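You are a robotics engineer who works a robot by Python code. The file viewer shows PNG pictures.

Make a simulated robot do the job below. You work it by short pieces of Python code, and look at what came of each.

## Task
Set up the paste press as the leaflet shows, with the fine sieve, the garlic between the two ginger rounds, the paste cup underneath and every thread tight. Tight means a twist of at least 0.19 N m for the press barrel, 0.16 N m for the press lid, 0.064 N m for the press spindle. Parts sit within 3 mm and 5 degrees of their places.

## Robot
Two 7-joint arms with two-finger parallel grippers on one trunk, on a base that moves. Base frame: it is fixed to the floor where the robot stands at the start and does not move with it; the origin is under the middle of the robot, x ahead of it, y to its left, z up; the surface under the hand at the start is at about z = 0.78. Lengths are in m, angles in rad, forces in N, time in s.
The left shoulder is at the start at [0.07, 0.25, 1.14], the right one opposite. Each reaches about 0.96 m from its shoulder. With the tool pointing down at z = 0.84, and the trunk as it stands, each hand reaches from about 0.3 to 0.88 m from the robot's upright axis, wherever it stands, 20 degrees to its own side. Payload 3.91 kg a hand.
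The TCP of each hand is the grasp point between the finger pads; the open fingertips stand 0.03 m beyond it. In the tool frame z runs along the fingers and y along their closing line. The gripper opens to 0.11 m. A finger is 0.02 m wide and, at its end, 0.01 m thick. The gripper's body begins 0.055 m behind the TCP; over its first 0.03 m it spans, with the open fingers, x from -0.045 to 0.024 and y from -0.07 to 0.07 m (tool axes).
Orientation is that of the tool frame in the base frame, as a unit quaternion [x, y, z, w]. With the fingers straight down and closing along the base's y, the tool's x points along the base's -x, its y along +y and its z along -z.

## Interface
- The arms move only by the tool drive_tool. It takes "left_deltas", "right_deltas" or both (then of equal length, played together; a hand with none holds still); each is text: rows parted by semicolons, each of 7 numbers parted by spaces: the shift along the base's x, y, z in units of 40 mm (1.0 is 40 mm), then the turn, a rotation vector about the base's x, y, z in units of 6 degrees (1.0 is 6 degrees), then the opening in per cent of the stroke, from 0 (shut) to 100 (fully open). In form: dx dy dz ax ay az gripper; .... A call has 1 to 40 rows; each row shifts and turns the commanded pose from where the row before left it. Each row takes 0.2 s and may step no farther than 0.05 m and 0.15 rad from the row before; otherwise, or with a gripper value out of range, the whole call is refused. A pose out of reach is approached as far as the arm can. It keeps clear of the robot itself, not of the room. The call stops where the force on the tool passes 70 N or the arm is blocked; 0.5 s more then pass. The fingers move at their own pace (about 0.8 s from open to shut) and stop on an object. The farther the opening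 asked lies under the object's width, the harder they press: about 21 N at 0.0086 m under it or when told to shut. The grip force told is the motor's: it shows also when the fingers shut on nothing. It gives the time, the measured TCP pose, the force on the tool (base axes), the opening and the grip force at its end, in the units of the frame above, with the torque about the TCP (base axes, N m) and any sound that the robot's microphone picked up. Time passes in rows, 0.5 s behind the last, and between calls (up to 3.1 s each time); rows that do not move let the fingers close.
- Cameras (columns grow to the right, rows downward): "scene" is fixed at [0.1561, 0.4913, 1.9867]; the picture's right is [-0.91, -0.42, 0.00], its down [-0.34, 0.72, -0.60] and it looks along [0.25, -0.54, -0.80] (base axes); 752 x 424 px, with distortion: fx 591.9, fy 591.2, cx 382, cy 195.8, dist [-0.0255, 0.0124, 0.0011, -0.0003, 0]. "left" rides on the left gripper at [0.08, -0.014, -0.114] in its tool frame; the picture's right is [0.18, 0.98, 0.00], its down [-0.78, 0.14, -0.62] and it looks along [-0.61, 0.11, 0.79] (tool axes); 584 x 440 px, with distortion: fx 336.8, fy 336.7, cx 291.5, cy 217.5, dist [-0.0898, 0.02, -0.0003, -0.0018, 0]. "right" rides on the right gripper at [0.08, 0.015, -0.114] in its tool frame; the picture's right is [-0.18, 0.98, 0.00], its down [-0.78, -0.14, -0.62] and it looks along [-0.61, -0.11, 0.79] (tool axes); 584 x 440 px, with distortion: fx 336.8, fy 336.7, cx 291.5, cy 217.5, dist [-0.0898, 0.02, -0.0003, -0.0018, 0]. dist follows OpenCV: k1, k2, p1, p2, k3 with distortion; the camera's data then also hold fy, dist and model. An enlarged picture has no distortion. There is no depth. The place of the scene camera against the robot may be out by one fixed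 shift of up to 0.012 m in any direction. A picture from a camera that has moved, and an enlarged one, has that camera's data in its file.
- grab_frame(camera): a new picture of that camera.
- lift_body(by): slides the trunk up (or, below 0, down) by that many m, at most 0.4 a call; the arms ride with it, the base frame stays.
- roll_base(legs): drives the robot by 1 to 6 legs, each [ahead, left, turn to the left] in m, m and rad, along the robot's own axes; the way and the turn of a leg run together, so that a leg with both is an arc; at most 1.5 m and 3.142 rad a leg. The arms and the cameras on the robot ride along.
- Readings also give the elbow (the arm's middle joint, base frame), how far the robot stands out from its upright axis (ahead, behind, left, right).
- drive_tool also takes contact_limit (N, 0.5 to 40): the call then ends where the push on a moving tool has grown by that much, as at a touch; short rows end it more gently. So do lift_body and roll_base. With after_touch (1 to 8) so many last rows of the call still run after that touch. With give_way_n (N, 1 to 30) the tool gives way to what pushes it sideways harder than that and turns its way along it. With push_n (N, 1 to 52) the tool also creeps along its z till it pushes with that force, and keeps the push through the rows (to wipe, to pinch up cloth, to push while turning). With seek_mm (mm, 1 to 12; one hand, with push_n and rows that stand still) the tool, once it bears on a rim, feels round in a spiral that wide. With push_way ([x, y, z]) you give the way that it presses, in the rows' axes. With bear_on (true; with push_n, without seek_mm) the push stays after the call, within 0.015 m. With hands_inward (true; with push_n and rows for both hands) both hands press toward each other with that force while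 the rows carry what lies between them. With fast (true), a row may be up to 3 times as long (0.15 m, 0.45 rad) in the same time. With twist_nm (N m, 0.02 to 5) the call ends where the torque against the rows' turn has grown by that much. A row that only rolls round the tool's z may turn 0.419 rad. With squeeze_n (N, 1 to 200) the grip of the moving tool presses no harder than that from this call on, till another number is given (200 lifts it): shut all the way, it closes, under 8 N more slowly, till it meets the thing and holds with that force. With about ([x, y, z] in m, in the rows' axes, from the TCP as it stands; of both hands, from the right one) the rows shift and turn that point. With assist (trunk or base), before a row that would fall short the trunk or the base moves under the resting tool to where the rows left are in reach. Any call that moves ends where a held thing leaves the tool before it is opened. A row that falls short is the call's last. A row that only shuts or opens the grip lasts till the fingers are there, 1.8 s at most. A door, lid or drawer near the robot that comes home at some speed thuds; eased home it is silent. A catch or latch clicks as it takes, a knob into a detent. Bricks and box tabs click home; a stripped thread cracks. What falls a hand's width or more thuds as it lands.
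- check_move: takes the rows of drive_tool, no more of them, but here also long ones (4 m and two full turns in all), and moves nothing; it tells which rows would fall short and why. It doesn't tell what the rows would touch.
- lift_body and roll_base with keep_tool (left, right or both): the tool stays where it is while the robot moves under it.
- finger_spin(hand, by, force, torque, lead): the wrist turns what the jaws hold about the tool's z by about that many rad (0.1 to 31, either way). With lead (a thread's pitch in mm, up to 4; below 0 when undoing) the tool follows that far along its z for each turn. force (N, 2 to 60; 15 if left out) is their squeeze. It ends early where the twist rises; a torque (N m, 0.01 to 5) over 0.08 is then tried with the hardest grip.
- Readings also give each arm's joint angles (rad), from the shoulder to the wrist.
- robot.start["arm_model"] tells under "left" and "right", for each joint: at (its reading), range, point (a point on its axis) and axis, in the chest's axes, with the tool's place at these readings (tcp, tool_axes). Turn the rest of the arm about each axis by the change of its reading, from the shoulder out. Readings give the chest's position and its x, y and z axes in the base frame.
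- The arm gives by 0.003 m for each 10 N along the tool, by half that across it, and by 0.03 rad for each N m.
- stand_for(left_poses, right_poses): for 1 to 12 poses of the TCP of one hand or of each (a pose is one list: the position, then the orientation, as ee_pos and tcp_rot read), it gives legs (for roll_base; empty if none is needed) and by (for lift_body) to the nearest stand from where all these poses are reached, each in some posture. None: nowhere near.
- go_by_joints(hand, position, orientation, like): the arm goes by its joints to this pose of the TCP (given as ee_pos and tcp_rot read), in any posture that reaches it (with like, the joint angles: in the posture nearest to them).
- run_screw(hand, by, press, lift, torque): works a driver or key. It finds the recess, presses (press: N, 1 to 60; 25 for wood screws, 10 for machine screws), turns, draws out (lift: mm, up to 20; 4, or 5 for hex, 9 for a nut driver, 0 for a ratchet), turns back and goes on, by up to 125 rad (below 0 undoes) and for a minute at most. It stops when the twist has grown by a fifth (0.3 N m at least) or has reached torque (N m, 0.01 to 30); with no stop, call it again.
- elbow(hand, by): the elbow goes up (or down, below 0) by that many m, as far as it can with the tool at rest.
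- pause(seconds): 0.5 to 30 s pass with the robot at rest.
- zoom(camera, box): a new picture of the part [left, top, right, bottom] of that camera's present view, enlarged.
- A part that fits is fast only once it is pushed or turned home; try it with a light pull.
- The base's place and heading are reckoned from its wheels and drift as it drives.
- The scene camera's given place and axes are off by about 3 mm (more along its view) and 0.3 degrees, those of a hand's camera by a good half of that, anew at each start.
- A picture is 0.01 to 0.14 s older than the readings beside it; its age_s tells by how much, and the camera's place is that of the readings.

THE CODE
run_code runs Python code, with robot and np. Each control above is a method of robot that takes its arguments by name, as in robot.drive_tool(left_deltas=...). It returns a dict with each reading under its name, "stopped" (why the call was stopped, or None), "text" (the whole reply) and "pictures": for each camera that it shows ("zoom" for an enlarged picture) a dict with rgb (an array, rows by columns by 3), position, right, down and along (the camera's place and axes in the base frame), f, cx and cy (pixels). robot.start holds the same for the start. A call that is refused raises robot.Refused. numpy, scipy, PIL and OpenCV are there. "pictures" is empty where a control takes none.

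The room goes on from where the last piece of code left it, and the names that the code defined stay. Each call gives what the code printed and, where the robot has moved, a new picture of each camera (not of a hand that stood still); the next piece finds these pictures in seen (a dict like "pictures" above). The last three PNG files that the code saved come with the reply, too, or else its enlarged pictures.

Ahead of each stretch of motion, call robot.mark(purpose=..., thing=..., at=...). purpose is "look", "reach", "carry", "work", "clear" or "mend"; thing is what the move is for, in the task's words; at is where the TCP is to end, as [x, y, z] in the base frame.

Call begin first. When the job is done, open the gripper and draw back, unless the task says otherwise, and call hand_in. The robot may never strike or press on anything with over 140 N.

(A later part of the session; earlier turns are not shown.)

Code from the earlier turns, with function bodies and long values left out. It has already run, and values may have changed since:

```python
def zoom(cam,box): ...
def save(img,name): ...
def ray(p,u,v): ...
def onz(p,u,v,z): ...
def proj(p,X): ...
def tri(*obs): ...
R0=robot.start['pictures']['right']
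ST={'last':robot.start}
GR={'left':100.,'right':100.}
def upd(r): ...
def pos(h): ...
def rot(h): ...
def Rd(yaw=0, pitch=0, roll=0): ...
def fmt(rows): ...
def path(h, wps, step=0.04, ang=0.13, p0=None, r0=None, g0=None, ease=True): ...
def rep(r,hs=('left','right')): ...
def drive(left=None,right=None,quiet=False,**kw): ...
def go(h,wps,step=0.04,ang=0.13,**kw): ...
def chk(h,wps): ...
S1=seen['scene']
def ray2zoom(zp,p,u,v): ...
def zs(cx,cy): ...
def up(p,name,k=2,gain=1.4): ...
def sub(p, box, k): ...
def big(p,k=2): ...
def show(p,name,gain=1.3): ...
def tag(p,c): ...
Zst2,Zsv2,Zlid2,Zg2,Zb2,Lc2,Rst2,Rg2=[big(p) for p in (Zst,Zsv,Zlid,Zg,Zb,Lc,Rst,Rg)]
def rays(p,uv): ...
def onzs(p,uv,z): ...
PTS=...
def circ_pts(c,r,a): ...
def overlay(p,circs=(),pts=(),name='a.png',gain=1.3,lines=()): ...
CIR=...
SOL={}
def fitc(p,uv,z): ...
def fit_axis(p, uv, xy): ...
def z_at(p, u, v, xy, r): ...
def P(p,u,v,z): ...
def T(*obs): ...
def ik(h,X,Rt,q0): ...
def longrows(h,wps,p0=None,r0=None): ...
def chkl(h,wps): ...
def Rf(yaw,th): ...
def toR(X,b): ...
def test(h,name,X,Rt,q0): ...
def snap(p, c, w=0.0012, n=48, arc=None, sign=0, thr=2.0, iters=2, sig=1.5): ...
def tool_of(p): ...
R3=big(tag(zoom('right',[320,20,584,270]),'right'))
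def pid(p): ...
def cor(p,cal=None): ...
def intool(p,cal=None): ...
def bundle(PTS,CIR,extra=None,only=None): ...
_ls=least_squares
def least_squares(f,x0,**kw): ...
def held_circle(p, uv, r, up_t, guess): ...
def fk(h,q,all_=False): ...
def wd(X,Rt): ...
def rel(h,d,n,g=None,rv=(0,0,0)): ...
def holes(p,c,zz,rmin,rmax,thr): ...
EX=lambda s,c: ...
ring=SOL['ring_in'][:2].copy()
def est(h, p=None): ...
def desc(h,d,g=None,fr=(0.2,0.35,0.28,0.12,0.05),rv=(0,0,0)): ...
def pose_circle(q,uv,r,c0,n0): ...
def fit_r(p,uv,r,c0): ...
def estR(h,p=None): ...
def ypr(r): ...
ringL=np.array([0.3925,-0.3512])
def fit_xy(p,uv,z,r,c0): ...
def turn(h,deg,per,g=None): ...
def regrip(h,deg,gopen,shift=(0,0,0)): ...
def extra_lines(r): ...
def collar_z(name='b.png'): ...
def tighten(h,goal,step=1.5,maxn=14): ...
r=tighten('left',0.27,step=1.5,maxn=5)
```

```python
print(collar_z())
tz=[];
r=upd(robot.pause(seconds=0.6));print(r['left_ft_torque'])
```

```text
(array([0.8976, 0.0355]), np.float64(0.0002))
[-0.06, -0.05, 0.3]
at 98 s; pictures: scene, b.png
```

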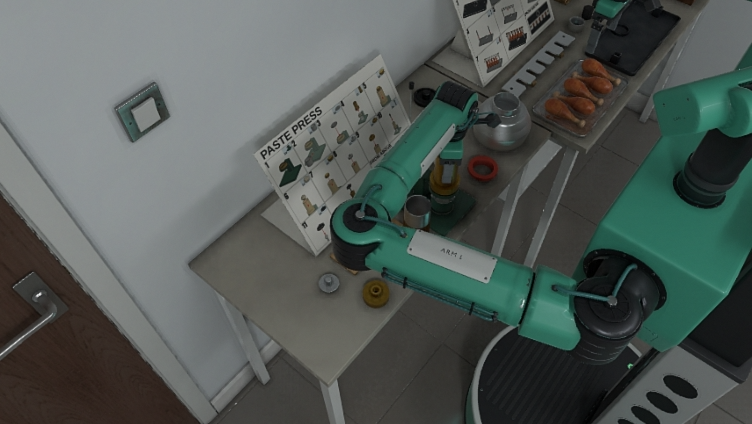

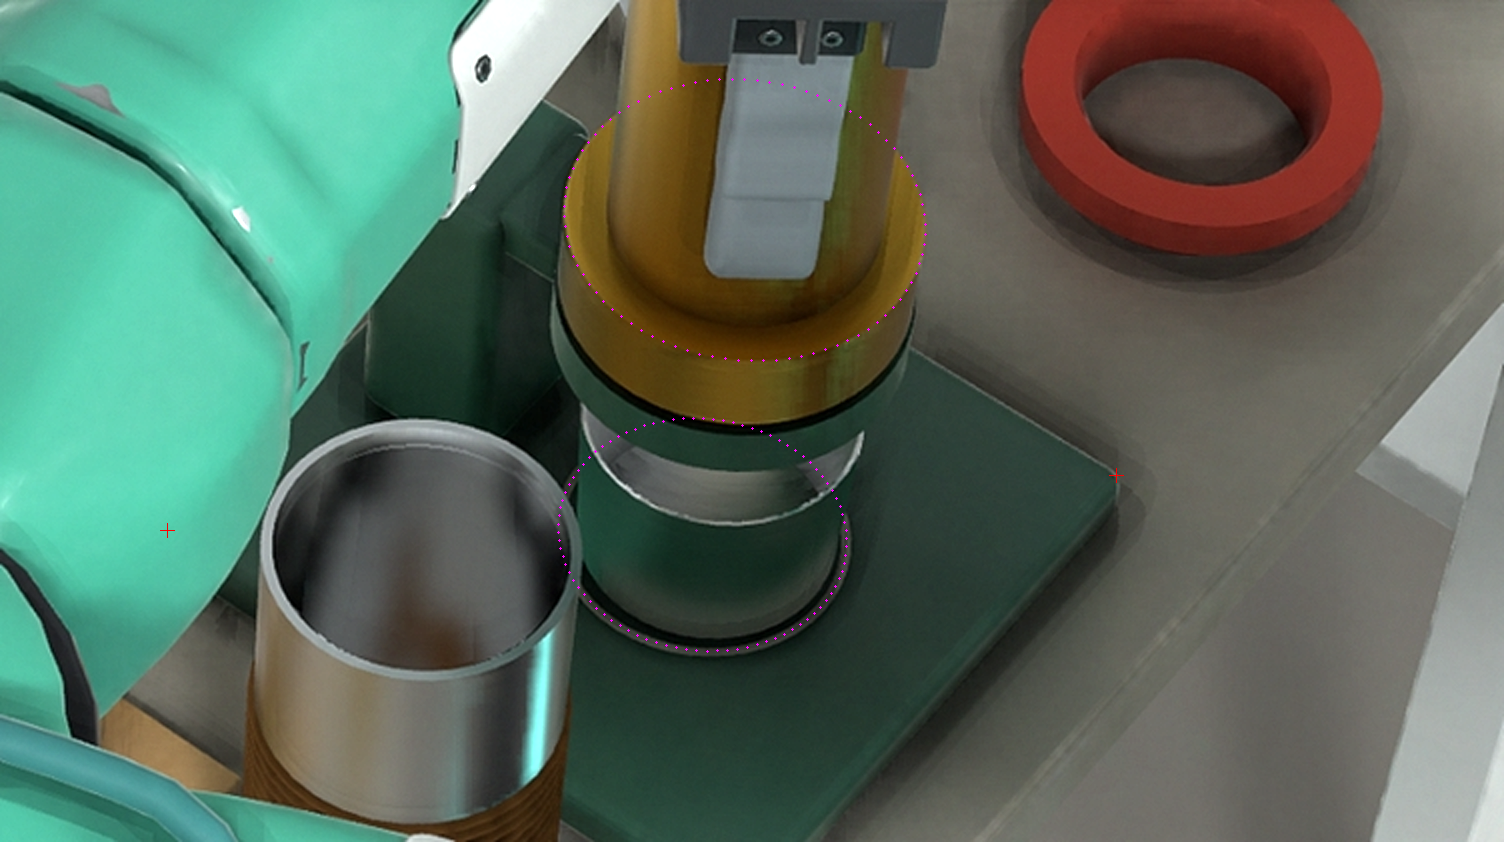

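```python
PTS['g1']=[(Zg2,921,424),(Rg2,394,278)];PTS['g2']=[(Zg2,1022,296),(Rg2,178,283)]
print(T(*PTS['g1']),T(*PTS['g2']),SOL['garlic'],SOL['pl1'],SOL['pl2'],SOL['wheel'])
g1=T(*PTS['g1'])[0];g2=T(*PTS['g2'])[0]
print(onzs(cor(Rg2),[(316,262),(325,215),(370,206),(430,218),(465,255),(474,300),(440,345),(400,351),(350,322)],g1[2])[:,:2]-g1[:2])
print(onzs(cor(Rg2),[(98,262),(115,220),(165,212),(215,235),(255,280),(255,320),(200,357),(150,342),(115,305)],g2[2])[:,:2]-g2[:2])
print('garlic',fitc(Rg2,[(584,270),(665,181),(762,275),(670,366)],0.803))
Zp=big(tag(zs(490,125),'scene'));show(Zp,'a.png')
print('rod knob',T((Zg2,344,120),(R0,283,259)))
print(P(Zg2,344,120,0.9),P(Zg2,344,120,0.92),P(Zg2,344,120,0.94))
```

```text
(array([ 0.4676, -0.6793,  0.8047]), [0.0005, 0.0005]) (array([ 0.4596, -0.727 ,  0.8074]), [0.0, 0.0]) [ 0.479  -0.6161  0.8179] [ 0.5337 -0.5982  0.788 ] [ 0.4585 -0.5796  0.7867] [ 0.5753 -0.6928  0.8129]
[[-0.0063 -0.0161]
 [-0.0162 -0.0095]
 [-0.0163  0.0013]
 [-0.0113  0.0134]
 [-0.0017  0.0179]
 [ 0.0089  0.0159]
 [ 0.018   0.0039]
 [ 0.0178 -0.0059]
 [ 0.0088 -0.0145]]
[[-0.0079 -0.0154]
 [-0.0162 -0.0068]
 [-0.0159  0.005 ]
 [-0.009   0.0135]
 [ 0.0025  0.0176]
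 [ 0.0115  0.0132]
 [ 0.0178 -0.0035]
 [ 0.0122 -0.0132]
 [ 0.0023 -0.0167]]
garlic [ 0.4802 -0.617   0.803   0.0214]
rod knob (array([ 0.5697, -0.5632,  0.9495]), [0.0054, 0.0054])
[ 0.5941 -0.6201  0.9   ] [ 0.5861 -0.5995  0.92  ] [ 0.5782 -0.5789  0.94  ]
at 98 s; pictures: a.png
```

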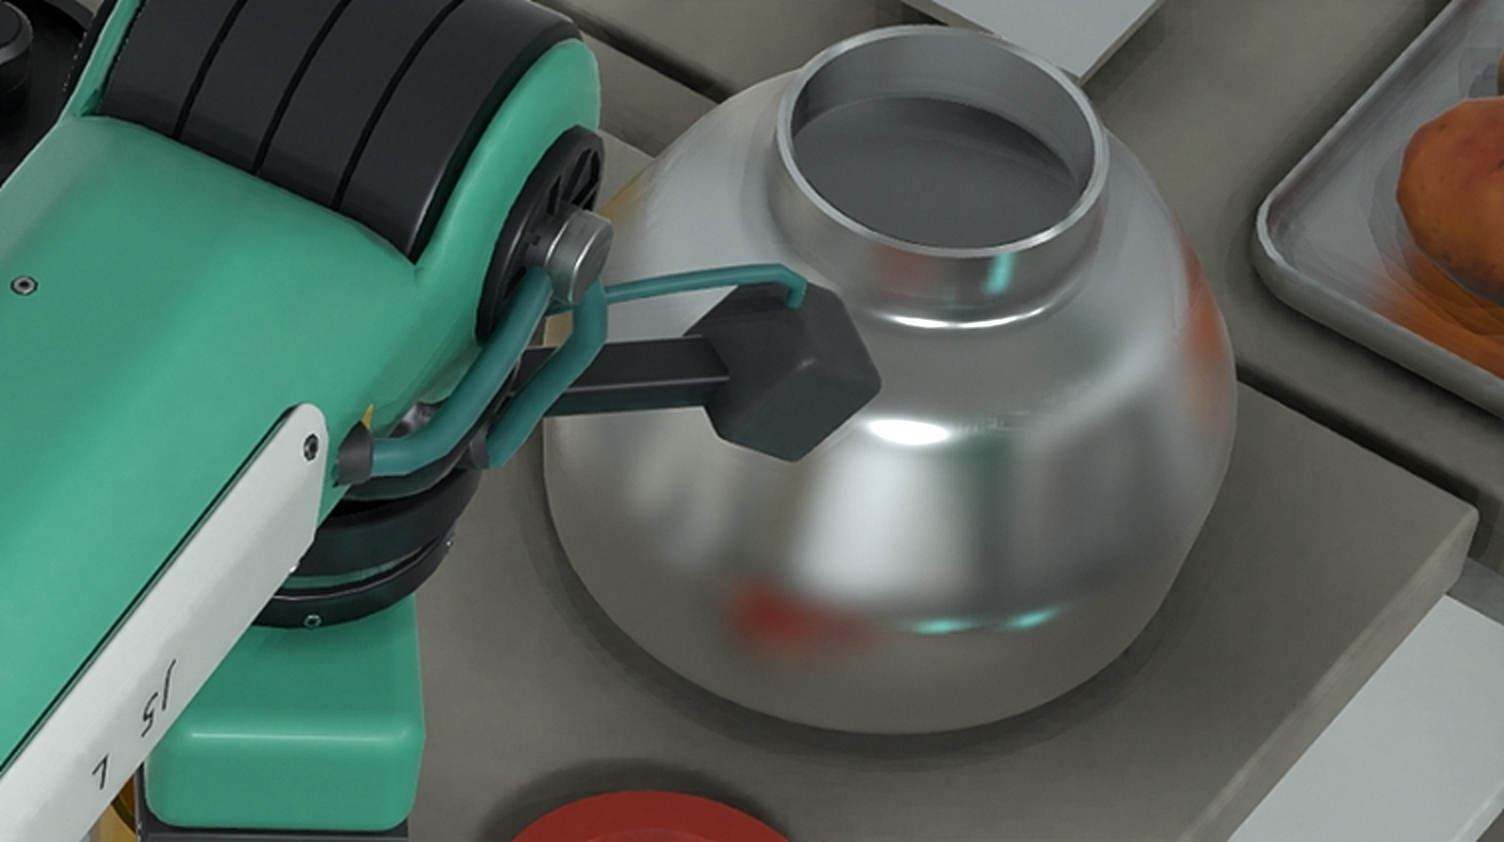

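```python
u1=[(777,135),(930,26),(1109,155),(965,256)];u2=[(750,590),(925,450),(1016,520),(835,665),(950,625)]
s=_ls(lambda x:np.r_[np.linalg.norm(onzs(cor(Zp),u1,x[2])[:,:2]-x[:2],axis=1)-x[3],np.linalg.norm(onzs(cor(R3),u2,x[2])[:,:2]-x[:2],axis=1)-x[3]],[0.35,-0.65,0.92,0.035],x_scale=0.001);pot=s.x;print(pot,s.fun)
o,d=ray(cor(Zp),1238,390);n=np.array([-d[1],d[0]]);n/=np.linalg.norm(n);print('belly r',abs((pot[:2]-o[:2])@n),z_at(Zp,1238,390,pot,0.0))
o,d=ray(cor(Zp),1170,190);n=np.array([-d[1],d[0]]);n/=np.linalg.norm(n);print('shoulder r',abs((pot[:2]-o[:2])@n),z_at(Zp,1170,190,pot,0.0))
for nm,X in (('g1',g1),('g2',g2),('garlic',SOL['garlic'])):
    v=pot[:2]-X[:2];print(nm,np.linalg.norm(v),np.degrees(np.arctan2(v[1],v[0])))
for y in (76,-104,-60,30):
    print(y,chkl('right',[(np.r_[g2[:2],0.95],Rd(y)),(np.r_[g2[:2],0.825],Rd(y)),(np.r_[g2[:2],1.04],Rd(y))]))
print(ST['last']['right_joint angles'])
```

```text
[ 0.3391 -0.6555  0.9036  0.036 ] [ 0.     -0.0003 -0.     -0.0003  0.0001  0.0005 -0.0005 -0.0002  0.0007]
belly r 0.0755724303467729 0.8517761872289986
shoulder r 0.04995540331460815 0.9037988771485681
g1 0.13070738036172938 169.5254707188601
g2 0.1400923707843546 149.29143693837716
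garlic 0.14531344045154088 -164.27633179376235
76 every row is in reach
-104 every row is in reach
-60 every row is in reach
30 every row is in reach
[0.243, 1.855, -0.143, 1.997, 1.866, -1.553, 0.367]
at 98 s; pictures: scene
```

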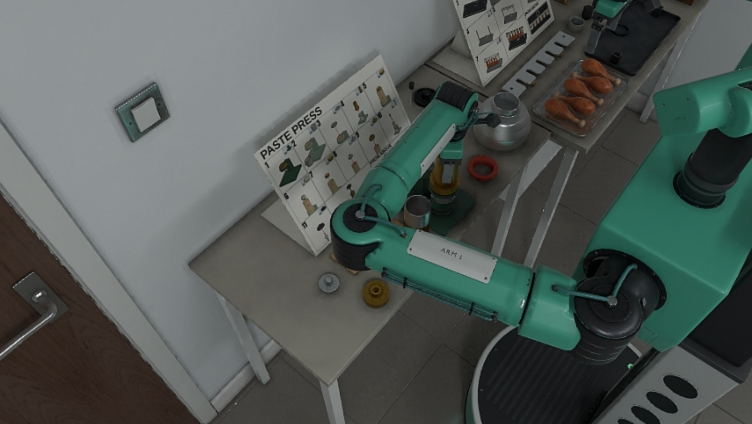

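```python
robot.mark(purpose='clear',thing='press barrel',at=[ringL[0],ringL[1],1.04])
r=drive(left=[[0]*6+[62]]+desc('left',[0,0,0.085],62,fr=(0.25,0.4,0.35)),quiet=True)
L15=big(tag(zoom('left',[190,60,400,220]),'left'));show(L15,'a.png',1.6)
ps=SOL['pist']
rl=path('left',[([0.43,-0.27,1.05],Rd(28),55),([0.53,-0.07,0.99],Rd(40),35),([ps[0],ps[1],0.89],Rd(40),28)])
rr=path('right',[([0.40,-0.715,1.01],Rd(38),55),([g1[0],g1[1],0.945],Rd(50),48),([g1[0],g1[1],0.885],Rd(50),48)])
print(robot.check_move(left_deltas=fmt(rl))['text'],robot.check_move(right_deltas=fmt(rr))['text'])
robot.mark(purpose='reach',thing='ginger round',at=[g1[0],g1[1],0.823])
r=drive(left=rl,right=rr)
```

```text
every row is in reach right hand would fall short: row 13 (row 13: joint 1, 2 at its end (1 is at the shoulder); short by 0.009 m and 0.0 rad; another posture of the arm reaches the last pose; with assist the robot looks for a place from which the rows are in reach)
stopped: None | clock 103.3
 left pos [0.5454, -0.0392, 0.8882] ypr [40.13 -0.36 -0.01] F [0.4, -0.2, 0.5] T [0.01, 0.02, 0.02] w 0.0309 grip 0.0
   q [1.456, 0.99, -1.574, 1.747, -1.66, 1.48, -1.433] elbow [0.3263, 0.2645, 1.1113]
 right pos [0.4679, -0.6771, 0.887] ypr [50.21 -0.1  -0.05] F [-0.3, -0.6, 0.5] T [0.01, -0.01, 0.0] w 0.0531 grip 0.1
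   q [-1.157, 2.548, 0.691, 1.459, 2.047, -1.018, -0.548] elbow [0.153, -0.7626, 1.2648]
at 103 s; pictures: scene, right, left, a.png
```

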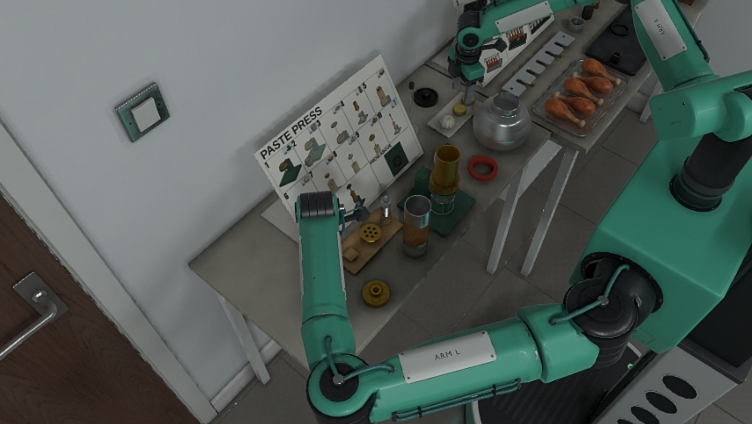

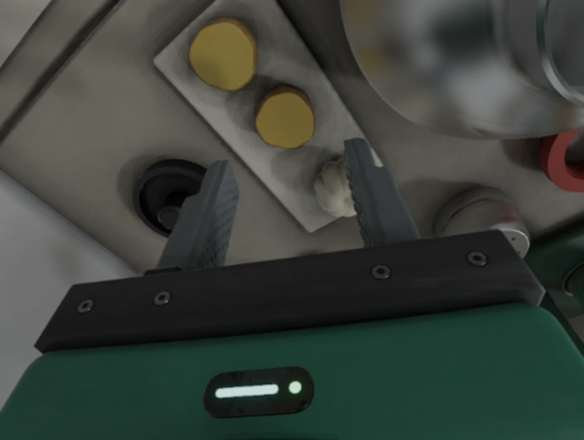

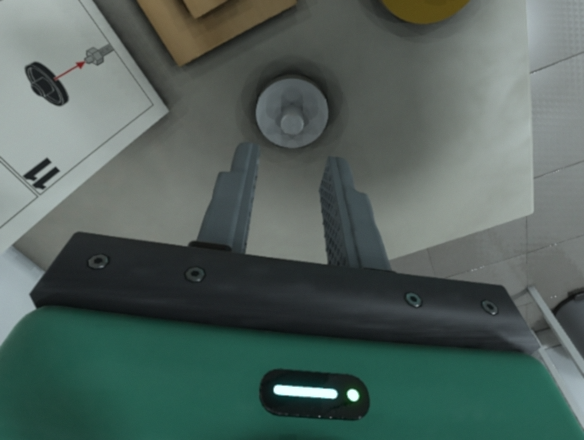

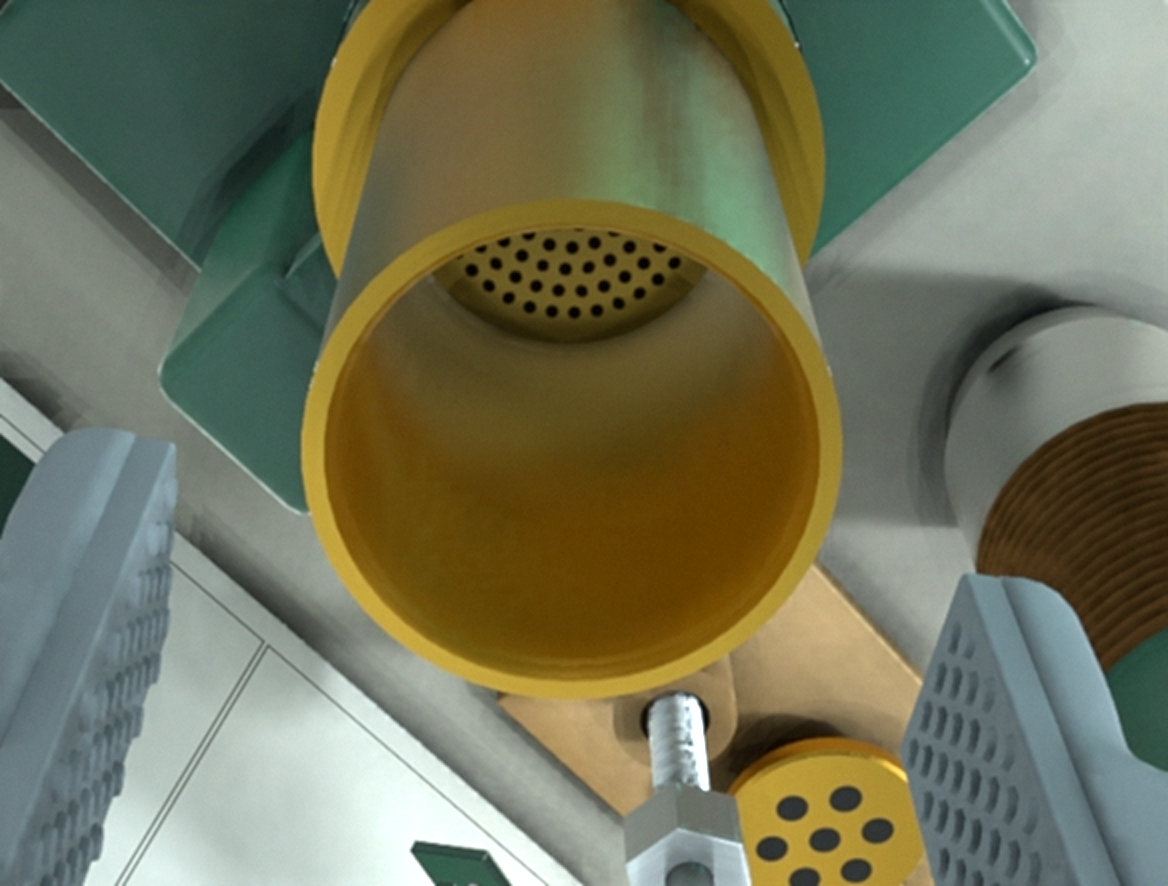

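```python
R16=big(tag(zoom('right',[140,0,400,240]),'right'));L16=big(tag(zoom('left',[225,55,365,160]),'left'))
overlay(R16,[np.r_[g1,0.0175],np.r_[g2,0.0175]],pts=[SOL['garlic'],SOL['wheel'],SOL['pl1']],name='a.png',gain=1.7)
qR=np.array(ST['last']['right_joint angles'])
like=[1.4,0.6,-1.5,1.5,1.5,-1.5,-0.6]
for X in ([g1[0],g1[1],0.823],[g1[0],g1[1],1.0],[ring[0],ring[1],1.02],[0.575,-0.693,0.83],[ring[0],ring[1],1.14]):
    print(X,*ik('right',np.array(X),Rd(50),like))
def sim(q0,q1):
    for a in np.linspace(0,1,9):
        X,O,pp=fk('right',q0+a*(q1-q0),True);print('  ',round(a,2),X.round(3),'tilt',round(np.degrees(np.arccos(-O[2,2]))),'elbow',pp[3].round(2))
for Xs in ([0.40,-0.73,1.05],[0.28,-0.80,1.08]):
    q0,e=ik('right',np.array(Xs),Rd(50),qR);q1,e1=ik('right',np.array([g1[0],g1[1],1.0]),Rd(50),like);print(Xs,q0,e,q1);sim(q0,q1)
print('2nd leaflet',P(Zg2,1200,178,0.78))
```

```text
[np.float64(0.46764565031872374), np.float64(-0.6792508020198961), 0.823] [ 1.3323  0.7581 -1.531   1.3913  1.423  -1.4156 -0.4794] 1.077264603316834e-05
[np.float64(0.46764565031872374), np.float64(-0.6792508020198961), 1.0] [ 1.5688  0.7821 -1.4461  1.4435  1.5548 -1.6907 -0.4598] 1.1811448080506775e-05
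[np.float64(0.3934708623476963), np.float64(-0.3526289386630383), 1.02] [ 1.6246  0.358  -1.4592  1.792   1.6483 -1.6844  0.321 ] 6.177158041388471e-05
[0.575, -0.693, 0.83] [ 1.3776  0.464  -1.5175  0.8379  1.466  -1.4286 -0.7437] 7.7505453715039e-05
[np.float64(0.3934708623476963), np.float64(-0.3526289386630383), 1.14] [ 1.8318  0.3339 -1.4027  1.6898  1.8513 -1.7844  0.2871] 5.8471238565768936e-05
[0.4, -0.73, 1.05] [-0.8167  2.3468  0.6774  1.5865  2.0886 -1.2962 -0.6344] 1.7360069579212407e-05 [ 1.5688  0.7821 -1.4461  1.4435  1.5548 -1.6907 -0.4598]
code59:10: RuntimeWarning: invalid value encountered in arccos
  X,O,pp=fk('right',q0+a*(q1-q0),True);print('  ',round(a,2),X.round(3),'tilt',round(np.degrees(np.arccos(-O[2,2]))),'elbow',pp[3].round(2))
Traceback (most recent call last):
  File "code59", line 12, in <module>
    q0,e=ik('right',np.array(Xs),Rd(50),qR);q1,e1=ik('right',np.array([g1[0],g1[1],1.0]),Rd(50),like);print(Xs,q0,e,q1);sim(q0,q1)
                                                                                                                        ~~~^^^^^^^
  File "code59", line 10, in sim
    X,O,pp=fk('right',q0+a*(q1-q0),True);print('  ',round(a,2),X.round(3),'tilt',round(np.degrees(np.arccos(-O[2,2]))),'elbow',pp[3].round(2))
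                                                                                 ~~~~~^^^^^^^^^^^^^^^^^^^^^^^^^^^^^^^^
ValueError: cannot convert float NaN to integer
at 103 s; pictures: a.png
```

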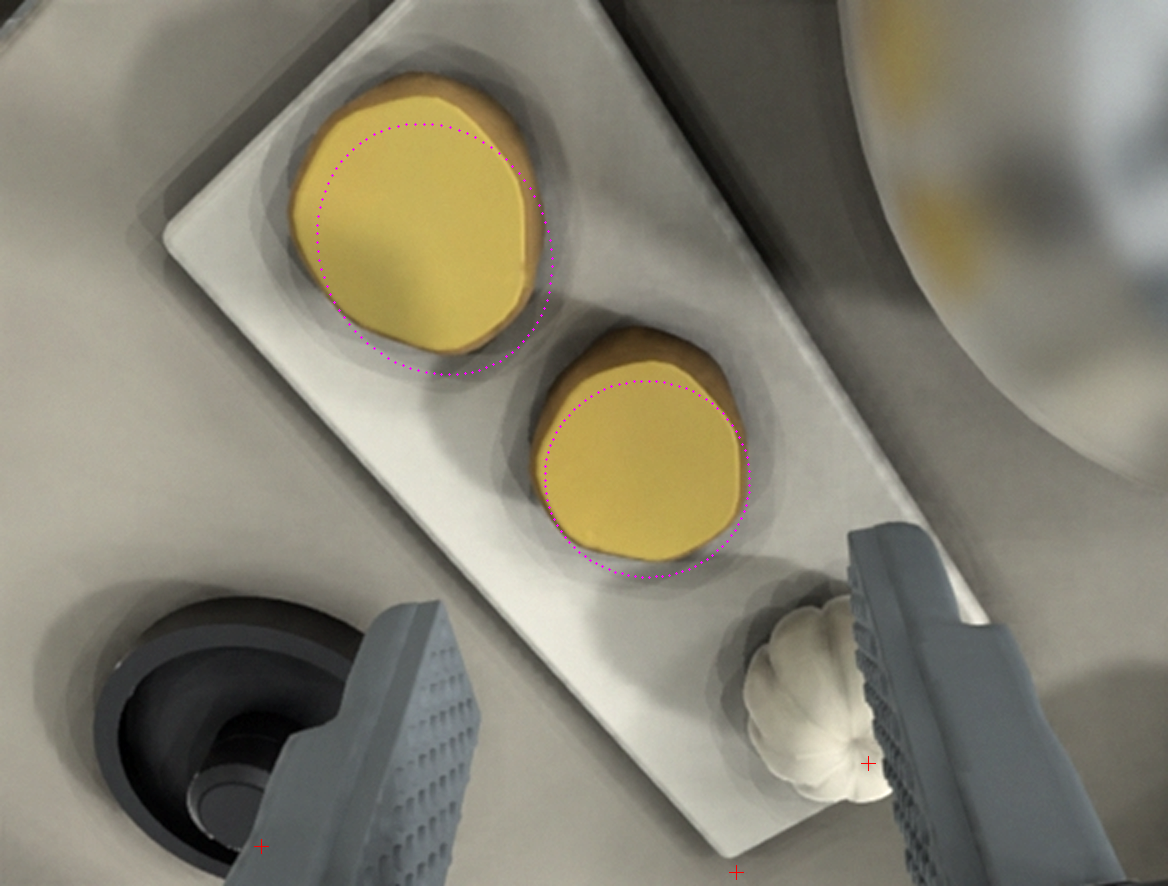

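```python
def sim(q0,q1):
    for a in np.linspace(0,1,9):
        X,O,pp=fk('right',q0+a*(q1-q0),True);print('  ',round(a,2),X.round(3),'tilt',round(np.degrees(np.arccos(np.clip(-O[2,2],-1,1)))),'elbow',pp[3].round(2))
for Xs in ([0.45,-0.69,1.03],[0.28,-0.80,1.08]):
    q0,e=ik('right',np.array(Xs),Rd(50),qR);q1,e1=ik('right',np.array([g1[0],g1[1],1.0]),Rd(50),like);print(Xs,q0,e,q1);sim(q0,q1)
print('2nd leaflet',P(Zg2,1200,178,0.78),P(S1,484,87,0.78),P(S1,553,22,0.78))
```

```text
[0.45, -0.69, 1.03] [-0.9298  2.4829  0.7281  1.4833  2.1291 -1.2513 -0.6023] 1.3805211146470041e-05 [ 1.5688  0.7821 -1.4461  1.4435  1.5548 -1.6907 -0.4598]
   0.0 [ 0.45 -0.69  1.03] tilt 0 elbow [ 0.1  -0.77  1.33]
   0.12 [ 0.366 -0.855  1.099] tilt 7 elbow [-0.01 -0.81  1.35]
   0.25 [ 0.259 -0.96   1.105] tilt 7 elbow [-0.11 -0.84  1.32]
   0.38 [ 0.185 -1.002  1.05 ] tilt 7 elbow [-0.18 -0.85  1.25]
   0.5 [ 0.177 -0.989  0.971] tilt 12 elbow [-0.19 -0.87  1.17]
   0.62 [ 0.231 -0.934  0.911] tilt 18 elbow [-0.14 -0.87  1.1 ]
   0.75 [ 0.318 -0.851  0.896] tilt 20 elbow [-0.06 -0.87  1.06]
   0.88 [ 0.404 -0.761  0.93 ] tilt 14 elbow [ 0.04 -0.85  1.08]
   1.0 [ 0.468 -0.679  1.   ] tilt 0 elbow [ 0.12 -0.81  1.15]
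[0.28, -0.8, 1.08] [-0.5539  1.9874  0.6186  1.7836  1.921  -1.5181 -0.6835] 5.6606123628339594e-05 [ 1.5688  0.7821 -1.4461  1.4435  1.5548 -1.6907 -0.4598]
   0.0 [ 0.28 -0.8   1.08] tilt 0 elbow [-0.09 -0.85  1.28]
   0.12 [ 0.233 -0.868  1.068] tilt 3 elbow [-0.15 -0.86  1.25]
   0.25 [ 0.204 -0.902  1.03 ] tilt 9 elbow [-0.18 -0.87  1.19]
   0.38 [ 0.207 -0.904  0.981] tilt 14 elbow [-0.18 -0.87  1.13]
   0.5 [ 0.241 -0.878  0.938] tilt 19 elbow [-0.14 -0.87  1.08]
   0.62 [ 0.298 -0.832  0.916] tilt 21 elbow [-0.08 -0.87  1.05]
   0.75 [ 0.362 -0.777  0.921] tilt 19 elbow [-0.01 -0.86  1.05]
   0.88 [ 0.42  -0.722  0.95 ] tilt 12 elbow [ 0.06 -0.84  1.08]
   1.0 [ 0.468 -0.679  1.   ] tilt 0 elbow [ 0.12 -0.81  1.15]
2nd leaflet [ 0.4407 -0.8136  0.78  ] [ 0.4389 -0.8178  0.78  ] [ 0.334  -1.2121  0.78  ]
at 103 s; pictures: none, as the robot has not moved
```

```python
def swing(q0,q1):
    Xs=np.array([fk('right',q0+a*(q1-q0))[0] for a in np.linspace(0,1,21)]);a,b=Xs[0],Xs[-1];u=(b-a)/np.linalg.norm(b-a)
    t=np.clip((Xs-a)@u,0,np.linalg.norm(b-a));dev=np.linalg.norm(Xs-a-t[:,None]*u,axis=1).max()
    return round(dev,3),round(min(a[2],b[2])-Xs[:,2].min(),3),Xs[:,2].min().round(3),Xs[:,1].min().round(3)
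for Xs in ([0.45,-0.69,1.05],[0.37,-0.75,1.07],[0.30,-0.79,1.08]):
    q0,e=ik('right',np.array(Xs),Rd(50),qR)
    for lk in ([0.9,0.75,-0.8,1.46,1.05,-1.74,-0.5],like,[1.9,0.7,-1.9,1.46,1.8,-1.4,-0.5]):
        q1,e1=ik('right',np.array([g1[0],g1[1],1.0]),Rd(50),lk);print(Xs,q0.round(2),q1.round(2),swing(q0,q1))
```

```text
[0.45, -0.69, 1.05] [-0.9   2.48  0.74  1.47  2.14 -1.29 -0.61] [ 1.21  0.66 -0.84  1.44  1.19 -2.01 -0.53] (np.float64(0.423), np.float64(0.097), np.float64(0.903), np.float64(-1.006))
[0.45, -0.69, 1.05] [-0.9   2.48  0.74  1.47  2.14 -1.29 -0.61] [ 1.57  0.78 -1.45  1.44  1.55 -1.69 -0.46] (np.float64(0.42), np.float64(0.1), np.float64(0.9), np.float64(-1.004))
[0.45, -0.69, 1.05] [-0.9   2.48  0.74  1.47  2.14 -1.29 -0.61] [ 1.88  0.75 -1.94  1.44  1.82 -1.45 -0.49] (np.float64(0.419), np.float64(0.12), np.float64(0.88), np.float64(-1.002))
[0.37, -0.75, 1.07] [-0.73  2.27  0.65  1.63  2.07 -1.35 -0.65] [ 1.21  0.66 -0.84  1.44  1.19 -2.01 -0.53] (np.float64(0.293), np.float64(0.091), np.float64(0.909), np.float64(-0.966))
[0.37, -0.75, 1.07] [-0.73  2.27  0.65  1.63  2.07 -1.35 -0.65] [ 1.57  0.78 -1.45  1.44  1.55 -1.69 -0.46] (np.float64(0.282), np.float64(0.095), np.float64(0.905), np.float64(-0.957))
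[0.37, -0.75, 1.07] [-0.73  2.27  0.65  1.63  2.07 -1.35 -0.65] [ 1.88  0.75 -1.94  1.44  1.82 -1.45 -0.49] (np.float64(0.278), np.float64(0.112), np.float64(0.888), np.float64(-0.95))
[0.3, -0.79, 1.08] [-0.58  2.06  0.6   1.75  1.97 -1.46 -0.68] [ 1.21  0.66 -0.84  1.44  1.19 -2.01 -0.53] (np.float64(0.201), np.float64(0.084), np.float64(0.916), np.float64(-0.932))
[0.3, -0.79, 1.08] [-0.58  2.06  0.6   1.75  1.97 -1.46 -0.68] [ 1.57  0.78 -1.45  1.44  1.55 -1.69 -0.46] (np.float64(0.187), np.float64(0.087), np.float64(0.913), np.float64(-0.918))
[0.3, -0.79, 1.08] [-0.58  2.06  0.6   1.75  1.97 -1.46 -0.68] [ 1.88  0.75 -1.94  1.44  1.82 -1.45 -0.49] (np.float64(0.183), np.float64(0.103), np.float64(0.897), np.float64(-0.906))
at 103 s; pictures: none, as the robot has not moved
```

```python
Xs=np.array([0.275,-0.80,1.08]);Xe=np.array([0.43,-0.70,1.09])
q0,e=ik('right',Xs,Rd(50),qR);q1,e1=ik('right',Xe,Rd(50),like);print(q0,q1,swing(q0,q1))
rows=path('right',[([0.455,-0.685,0.98],Rd(50),48),([0.38,-0.745,1.05],Rd(50),48),(Xs,Rd(50),48)]);t=robot.check_move(right_deltas=fmt(rows))['text'];print(t)
robot.mark(purpose='mend',thing='right arm posture, for the ginger round',at=list(Xe))
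r=drive(right=rows)
print(swing(np.array(r['right_joint angles']),q1))
try:
    r=upd(robot.go_by_joints(hand='right',position=list(Xe),orientation=list(Rd(50).as_quat()),like=list(q1)));rep(r,['right']);extra_lines(r)
except robot.Refused as e: print('refused',e)
```

```text
[-0.5501  1.9682  0.6284  1.7964  1.9092 -1.5331 -0.6777] [ 1.6889  0.8571 -1.3929  1.4987  1.6322 -1.8401 -0.4632] (np.float64(0.135), np.float64(0.103), np.float64(0.977), np.float64(-0.896))
every row is in reach
stopped: None | clock 106.1
 right pos [0.2727, -0.8006, 1.0787] ypr [49.54  0.26 -0.01] F [-0.3, -0.2, 0.3] T [-0.02, -0.04, -0.01] w 0.0531 grip 0.1
   q [-0.459, 2.016, 0.506, 1.813, 1.953, -1.484, -0.679] elbow [-0.0944, -0.8507, 1.2949]
(np.float64(0.135), np.float64(0.103), np.float64(0.979), np.float64(-0.895))
stopped: None | clock 111.5
 right pos [0.4289, -0.7004, 1.0914] ypr [50.05  0.05 -0.1 ] F [0.5, 0.0, -0.7] T [-0.01, -0.01, 0.0] w 0.0531 grip 0.1
   q [1.696, 0.859, -1.388, 1.511, 1.637, -1.85, -0.45] elbow [0.0901, -0.8287, 1.1783]
[]
at 111 s; pictures: scene, right
```

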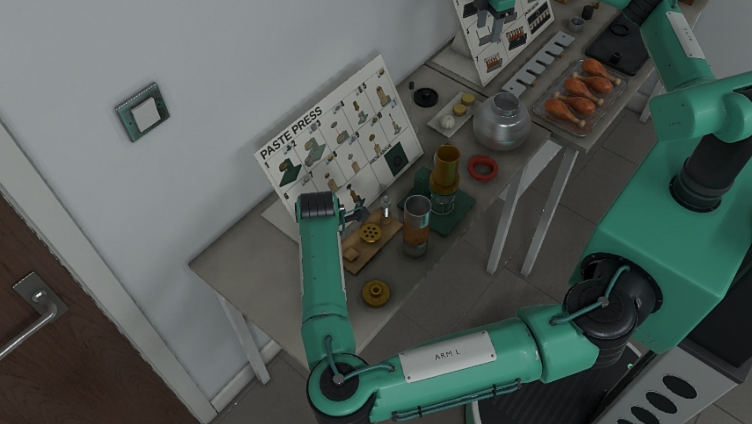

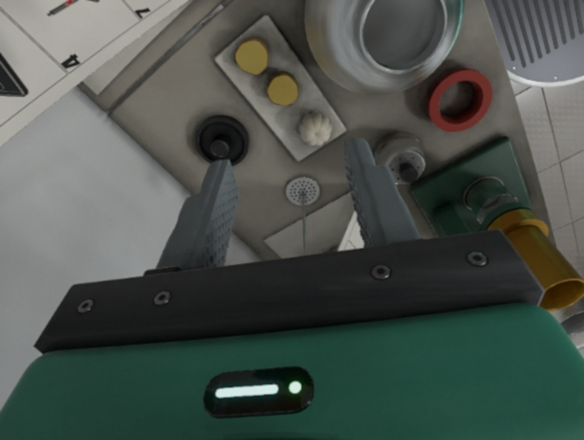

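```python
R17=big(tag(zoom('right',[180,5,400,215]),'right'));overlay(R17,[np.r_[g1,0.0175],np.r_[g2,0.0175]],pts=[SOL['garlic'],SOL['wheel'],SOL['pl1'],SOL['pl2']],name='a.png',gain=1.3)
Zg3=big(tag(zs(445,108),'scene'));overlay(Zg3,[np.r_[g1,0.0175],np.r_[g2,0.0175]],pts=[SOL['garlic'],SOL['wheel'],SOL['pl1'],SOL['pl2']],name='b.png',gain=1.3)
```

```text
at 111 s; pictures: a.png, b.png
```

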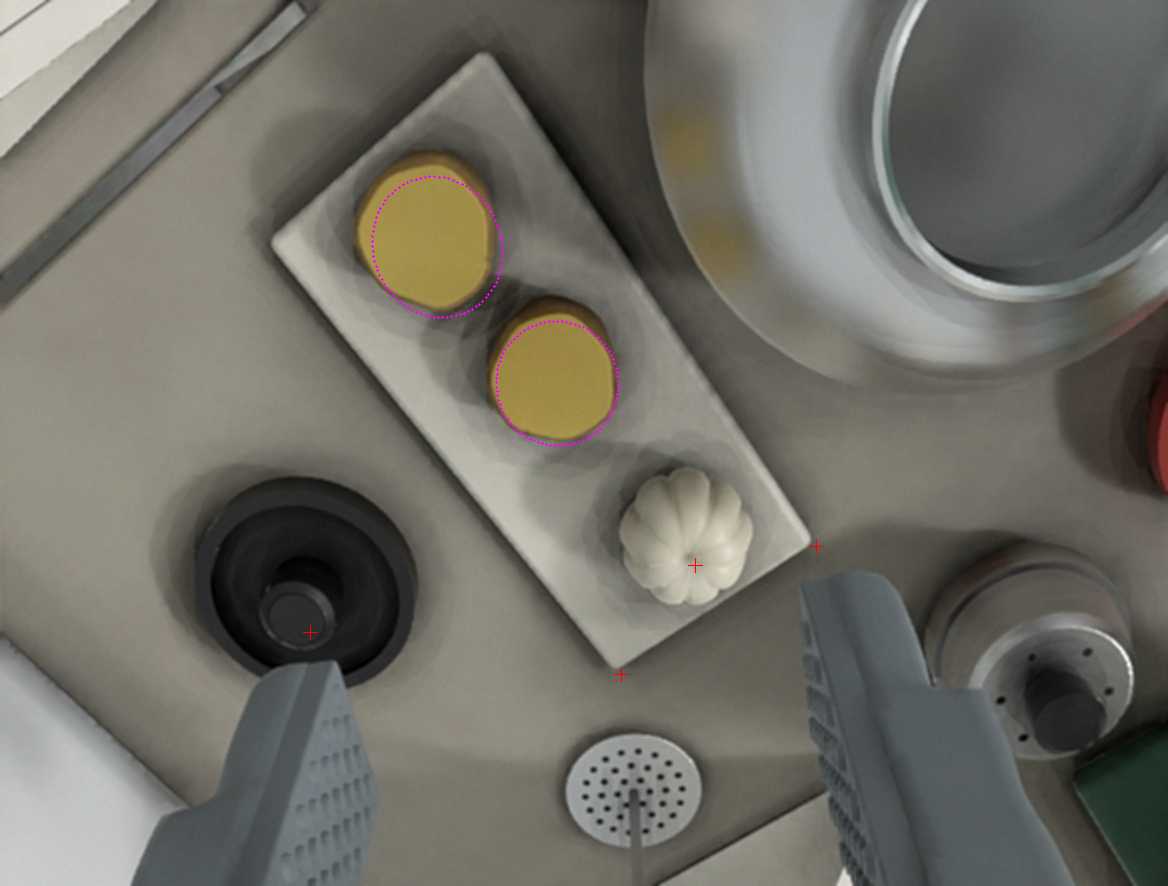

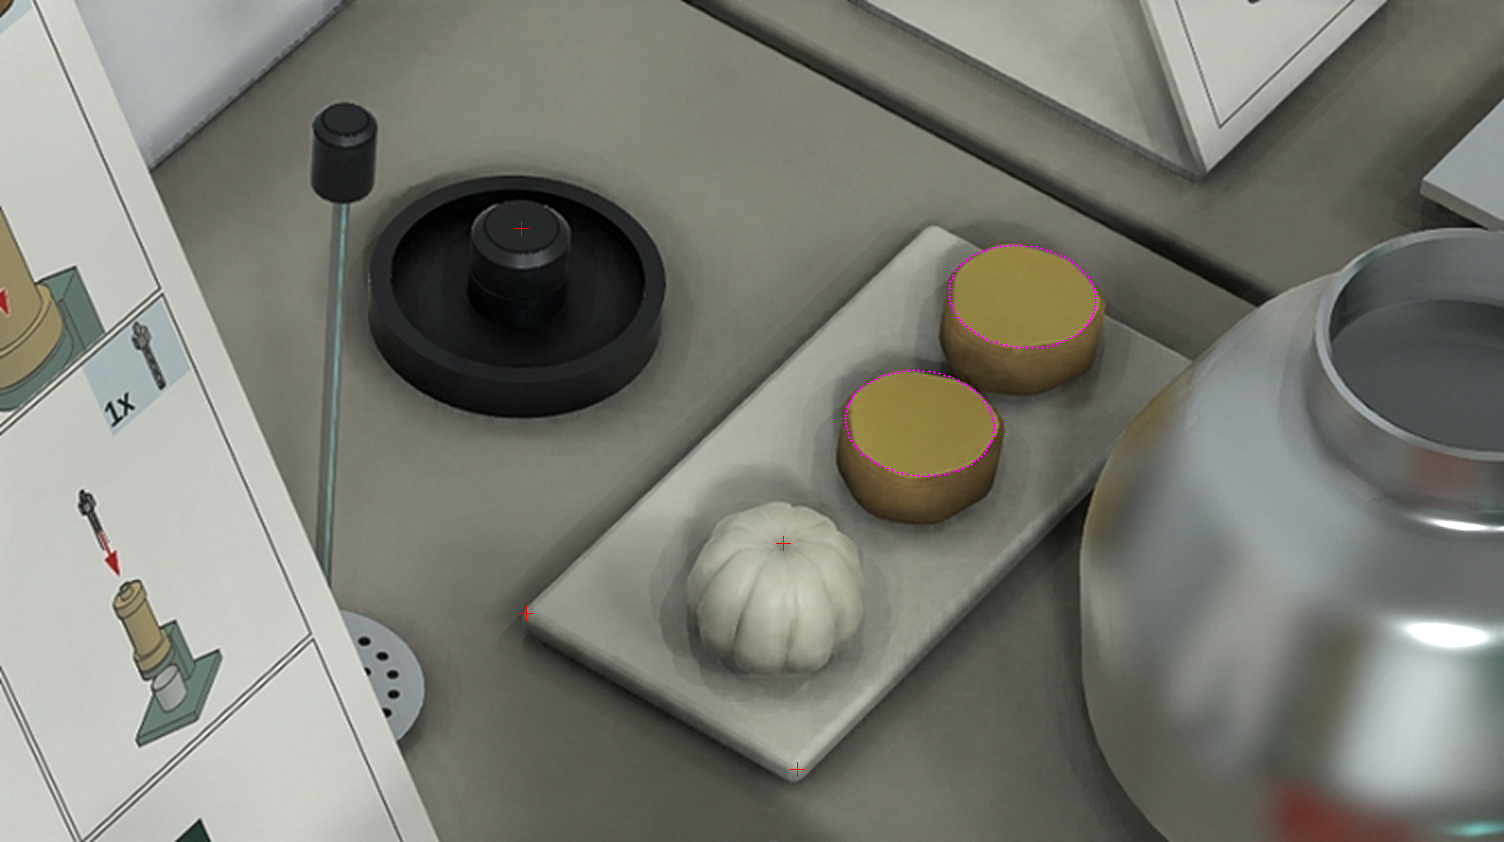

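```python
PTS['g1']+=[(R16,638,461),(R17,553,377)];PTS['g2']+=[(R16,410,222),(R17,425,237)]
PTS['garlic']+=[(R16,858,752),(R17,690,560)];PTS['wheel']+=[(R16,236,813),(R17,296,619)]
PTS['pl1']+=[(R16,729,855),(R17,616,667)];PTS['pl2']+=[(R17,809,540)];PTS['pl3']=[(Zg3,932,227),(R16,166,238),(R17,273,242),(Rg2,148,403)]
PTS['ppd']=[(Rg2,992,530),(R17,633,792)]
bundle(PTS,CIR,extra=EX,only=['g1','g2','garlic','wheel','pl1','pl2','pl3','ring_in','pist','lid_top','sp_top'])
g1=SOL['g1'];g2=SOL['g2'];ring=SOL['ring_in'][:2].copy()
CORN=[P(Zst2,226,470,0.7925),P(Zst2,1176,415,0.7925),P(Zst2,800,835,0.7925)]
print(fitc(R17,[(620,535),(688,467),(753,535),(685,606)],0.802),fitc(Zg3,[(687,595),(780,502),(864,595),(780,673)],0.802))
```

```text
scene [-6.4  2.5 -6.6] [-0.07  0.02  0.15]
left [ 0.  -0.6  1.6] [0.04 0.06 0.1 ]
right [1.5 0.1 1.7] [ 0.17 -0.07  0.02]
ep [-2.  -5.   0.5] [-0.03  0.04 -0.14]
('left', array([ 0.2898, -0.2807,  0.9729])) [ 0.8 -0.2  0.1] [0.01 0.08 0.03]
('left', array([ 0.3535, -0.3166,  0.9687])) [-0.4  0.1  0.7] [-0.01 -0.06  0.  ]
('left', array([ 0.416 , -0.0891,  1.2164])) [-0.2  0.2 -0.5] [ 0.02  0.01 -0.08]
('left', array([ 0.4306, -0.0424,  1.0943])) [ 0.1  1.  -0.1] [-0.12 -0.04  0.06]
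('left', array([ 0.5271, -0.2059,  0.9989])) [-0.1 -0.2 -0.3] [0.02 0.01 0.05]
('left', array([0.5493, 0.1172, 1.1949])) [-0.1 -0.4  0.3] [ 0.03  0.03 -0.02]
('left', array([0.7429, 0.0022, 1.0495])) [ 0.2 -0.4 -0.2] [0.04 0.02 0.  ]
('left', array([0.7526, 0.1211, 1.0047])) [-0.2 -0.1 -0.2] [ 0.02 -0.02 -0.01]
('right', array([ 0.3387, -0.5081,  1.1818])) [ 0.3  0.1 -0.3] [ 0.07 -0.05  0.08]
('right', array([ 0.3663, -0.7515,  1.2043])) [ 0.1 -0.  -0.2] [ 0.    0.04 -0.01]
('right', array([ 0.4037, -0.73  ,  0.9999])) [0.3 0.6 0.2] [-0.07  0.03 -0.06]
sp_top [ 0.5005 -0.2526  0.8852] [0.25, 0.33, 0.58, 0.28]
pist [ 0.5451 -0.0391  0.8064] [0.07, 0.2, 0.33, 0.17]
garlic [ 0.4792 -0.6173  0.8164] [0.76, 0.29, 0.68, 0.21]
pl1 [ 0.5339 -0.5998  0.7853] [0.26, 0.31, 0.45, 0.18]
pl2 [ 0.4588 -0.5812  0.7841] [0.78, 0.96, 0.3]
wheel [ 0.5775 -0.6976  0.8069] [0.67, 1.06, 0.79, 0.28]
g1 [ 0.4675 -0.681   0.8023] [0.22, 0.6, 0.36, 0.33]
g2 [ 0.4603 -0.7311  0.8025] [0.29, 0.43, 0.49, 0.48]
pl3 [ 0.493  -0.762   0.7864] [0.33, 0.66, 0.48, 0.61]
ring_in [ 0.3933 -0.353   0.8862  0.0211] [0.2, 0.52, 0.27, 0.18]
lid_top [ 0.436  -0.0597  0.7958  0.0305] [0.1, 0.31, 0.3]
[ 0.4792 -0.6181  0.802   0.0217] [ 0.4797 -0.6173  0.802   0.0243]
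at 111 s; pictures: none, as the robot has not moved
```

```python
def gop(h,wps,pic=None,step=0.04,tail=(),gate=True,**kw):
    rows=path(h,wps,step=step,p0=est(h,pic),r0=estR(h,pic))
    g=rows[-1][6];rows+=[[0]*6+[g if x is None else x] for x in tail]
    t=robot.check_move(**{h+'_deltas':fmt(rows)})['text']
    if gate and 'every row' not in t: raise RuntimeError(t)
    return drive(**{h:rows},**kw)
robot.mark(purpose='reach',thing='ginger round',at=[g1[0],g1[1],0.8205])
r=gop('right',[([g1[0],g1[1],0.95],Rd(50),48),([g1[0],g1[1],0.85],Rd(50),48),([g1[0],g1[1],0.8205],Rd(50),48,0.015)],pic=R17,tail=(None,0),squeeze_n=8)
R18=big(tag(zoom('right',[215,105,375,225]),'right'));show(R18,'a.png',1.6)
```

```text
stopped: None | clock 115.1
 right pos [0.4669, -0.68, 0.8207] ypr [50.16 -0.1   0.21] F [-0.8, 0.2, 1.0] T [0.01, -0.02, 0.01] w 0.0357 grip 7.5
   q [1.326, 0.763, -1.517, 1.403, 1.417, -1.426, -0.473] elbow [0.1182, -0.8042, 1.0693]
at 115 s; pictures: scene, right, a.png
```

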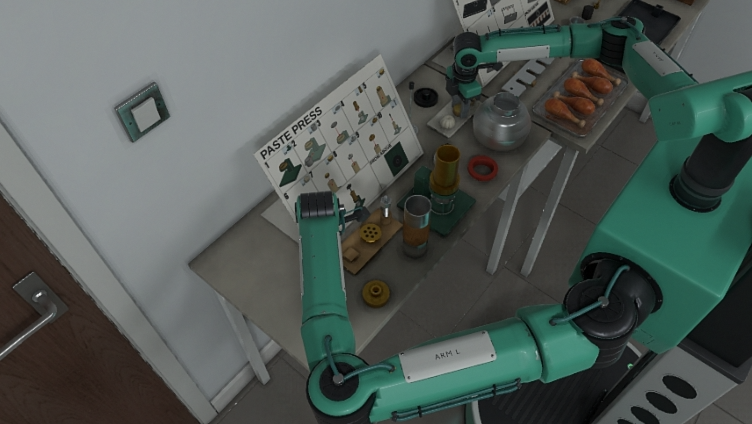

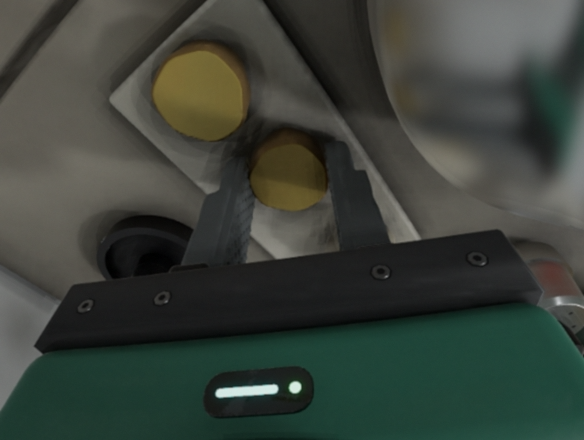

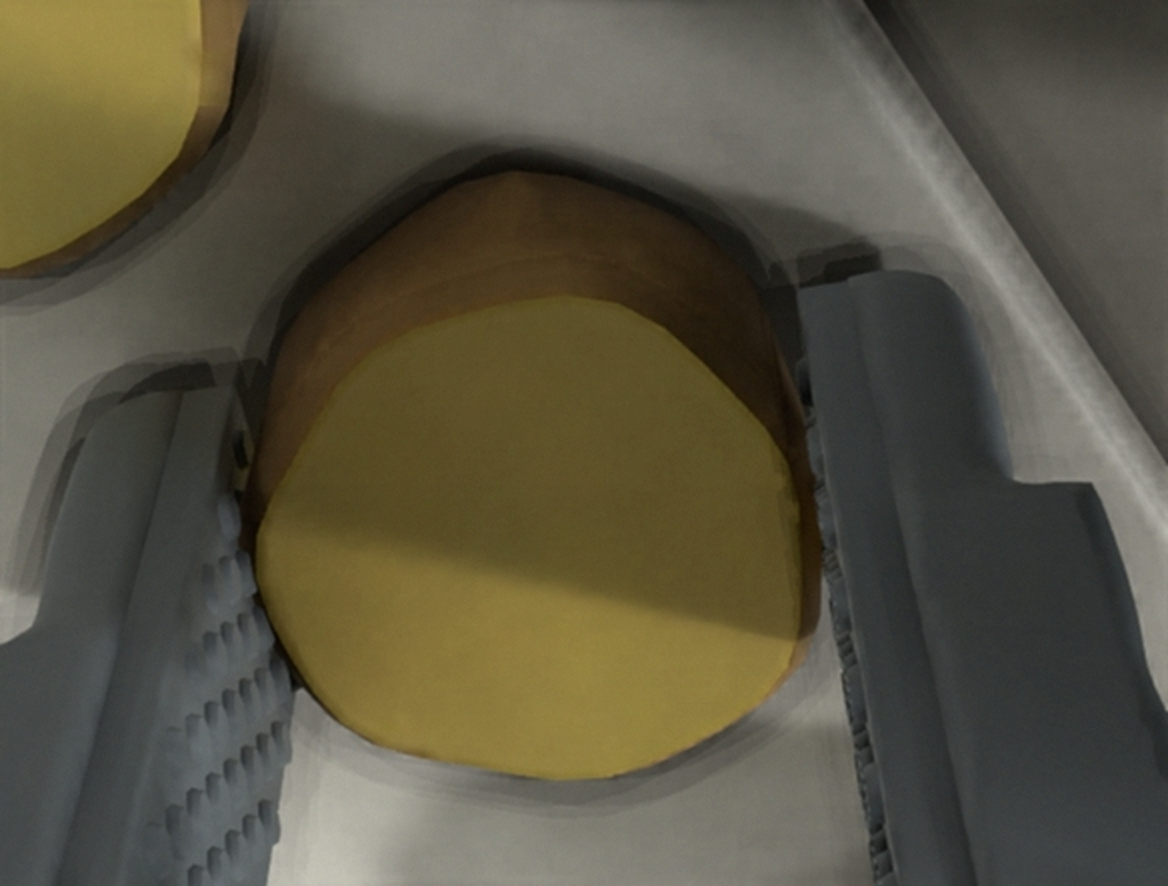

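```python
robot.mark(purpose='carry',thing='ginger round',at=[ring[0],ring[1],1.018])
r=gop('right',[([g1[0],g1[1],0.93],Rd(50),0),([0.445,-0.58,1.03],Rd(50),0),([0.405,-0.40,1.055],Rd(50),0),([ring[0],ring[1],1.042],Rd(50),0,0.025)],pic=R18,step=0.038)
R19=big(tag(zoom('right',[205,75,385,225]),'right'));S19=big(tag(zs(450,150),'scene'))
BT=np.r_[ring,0.986,0.0273]
overlay(R19,[BT],name='a.png',gain=1.6);overlay(S19,[BT],name='b.png',gain=1.6)
```

```text
stopped: None | clock 119.1
 right pos [0.3949, -0.3538, 1.0411] ypr [50.05  0.06  0.15] F [-0.4, -0.6, -0.4] T [-0.04, 0.0, -0.01] w 0.0357 grip 6.8
   q [1.599, 0.347, -1.389, 1.789, 1.635, -1.751, 0.328] elbow [0.2401, -0.6858, 1.1652]
at 119 s; pictures: scene, right, a.png, b.png
```

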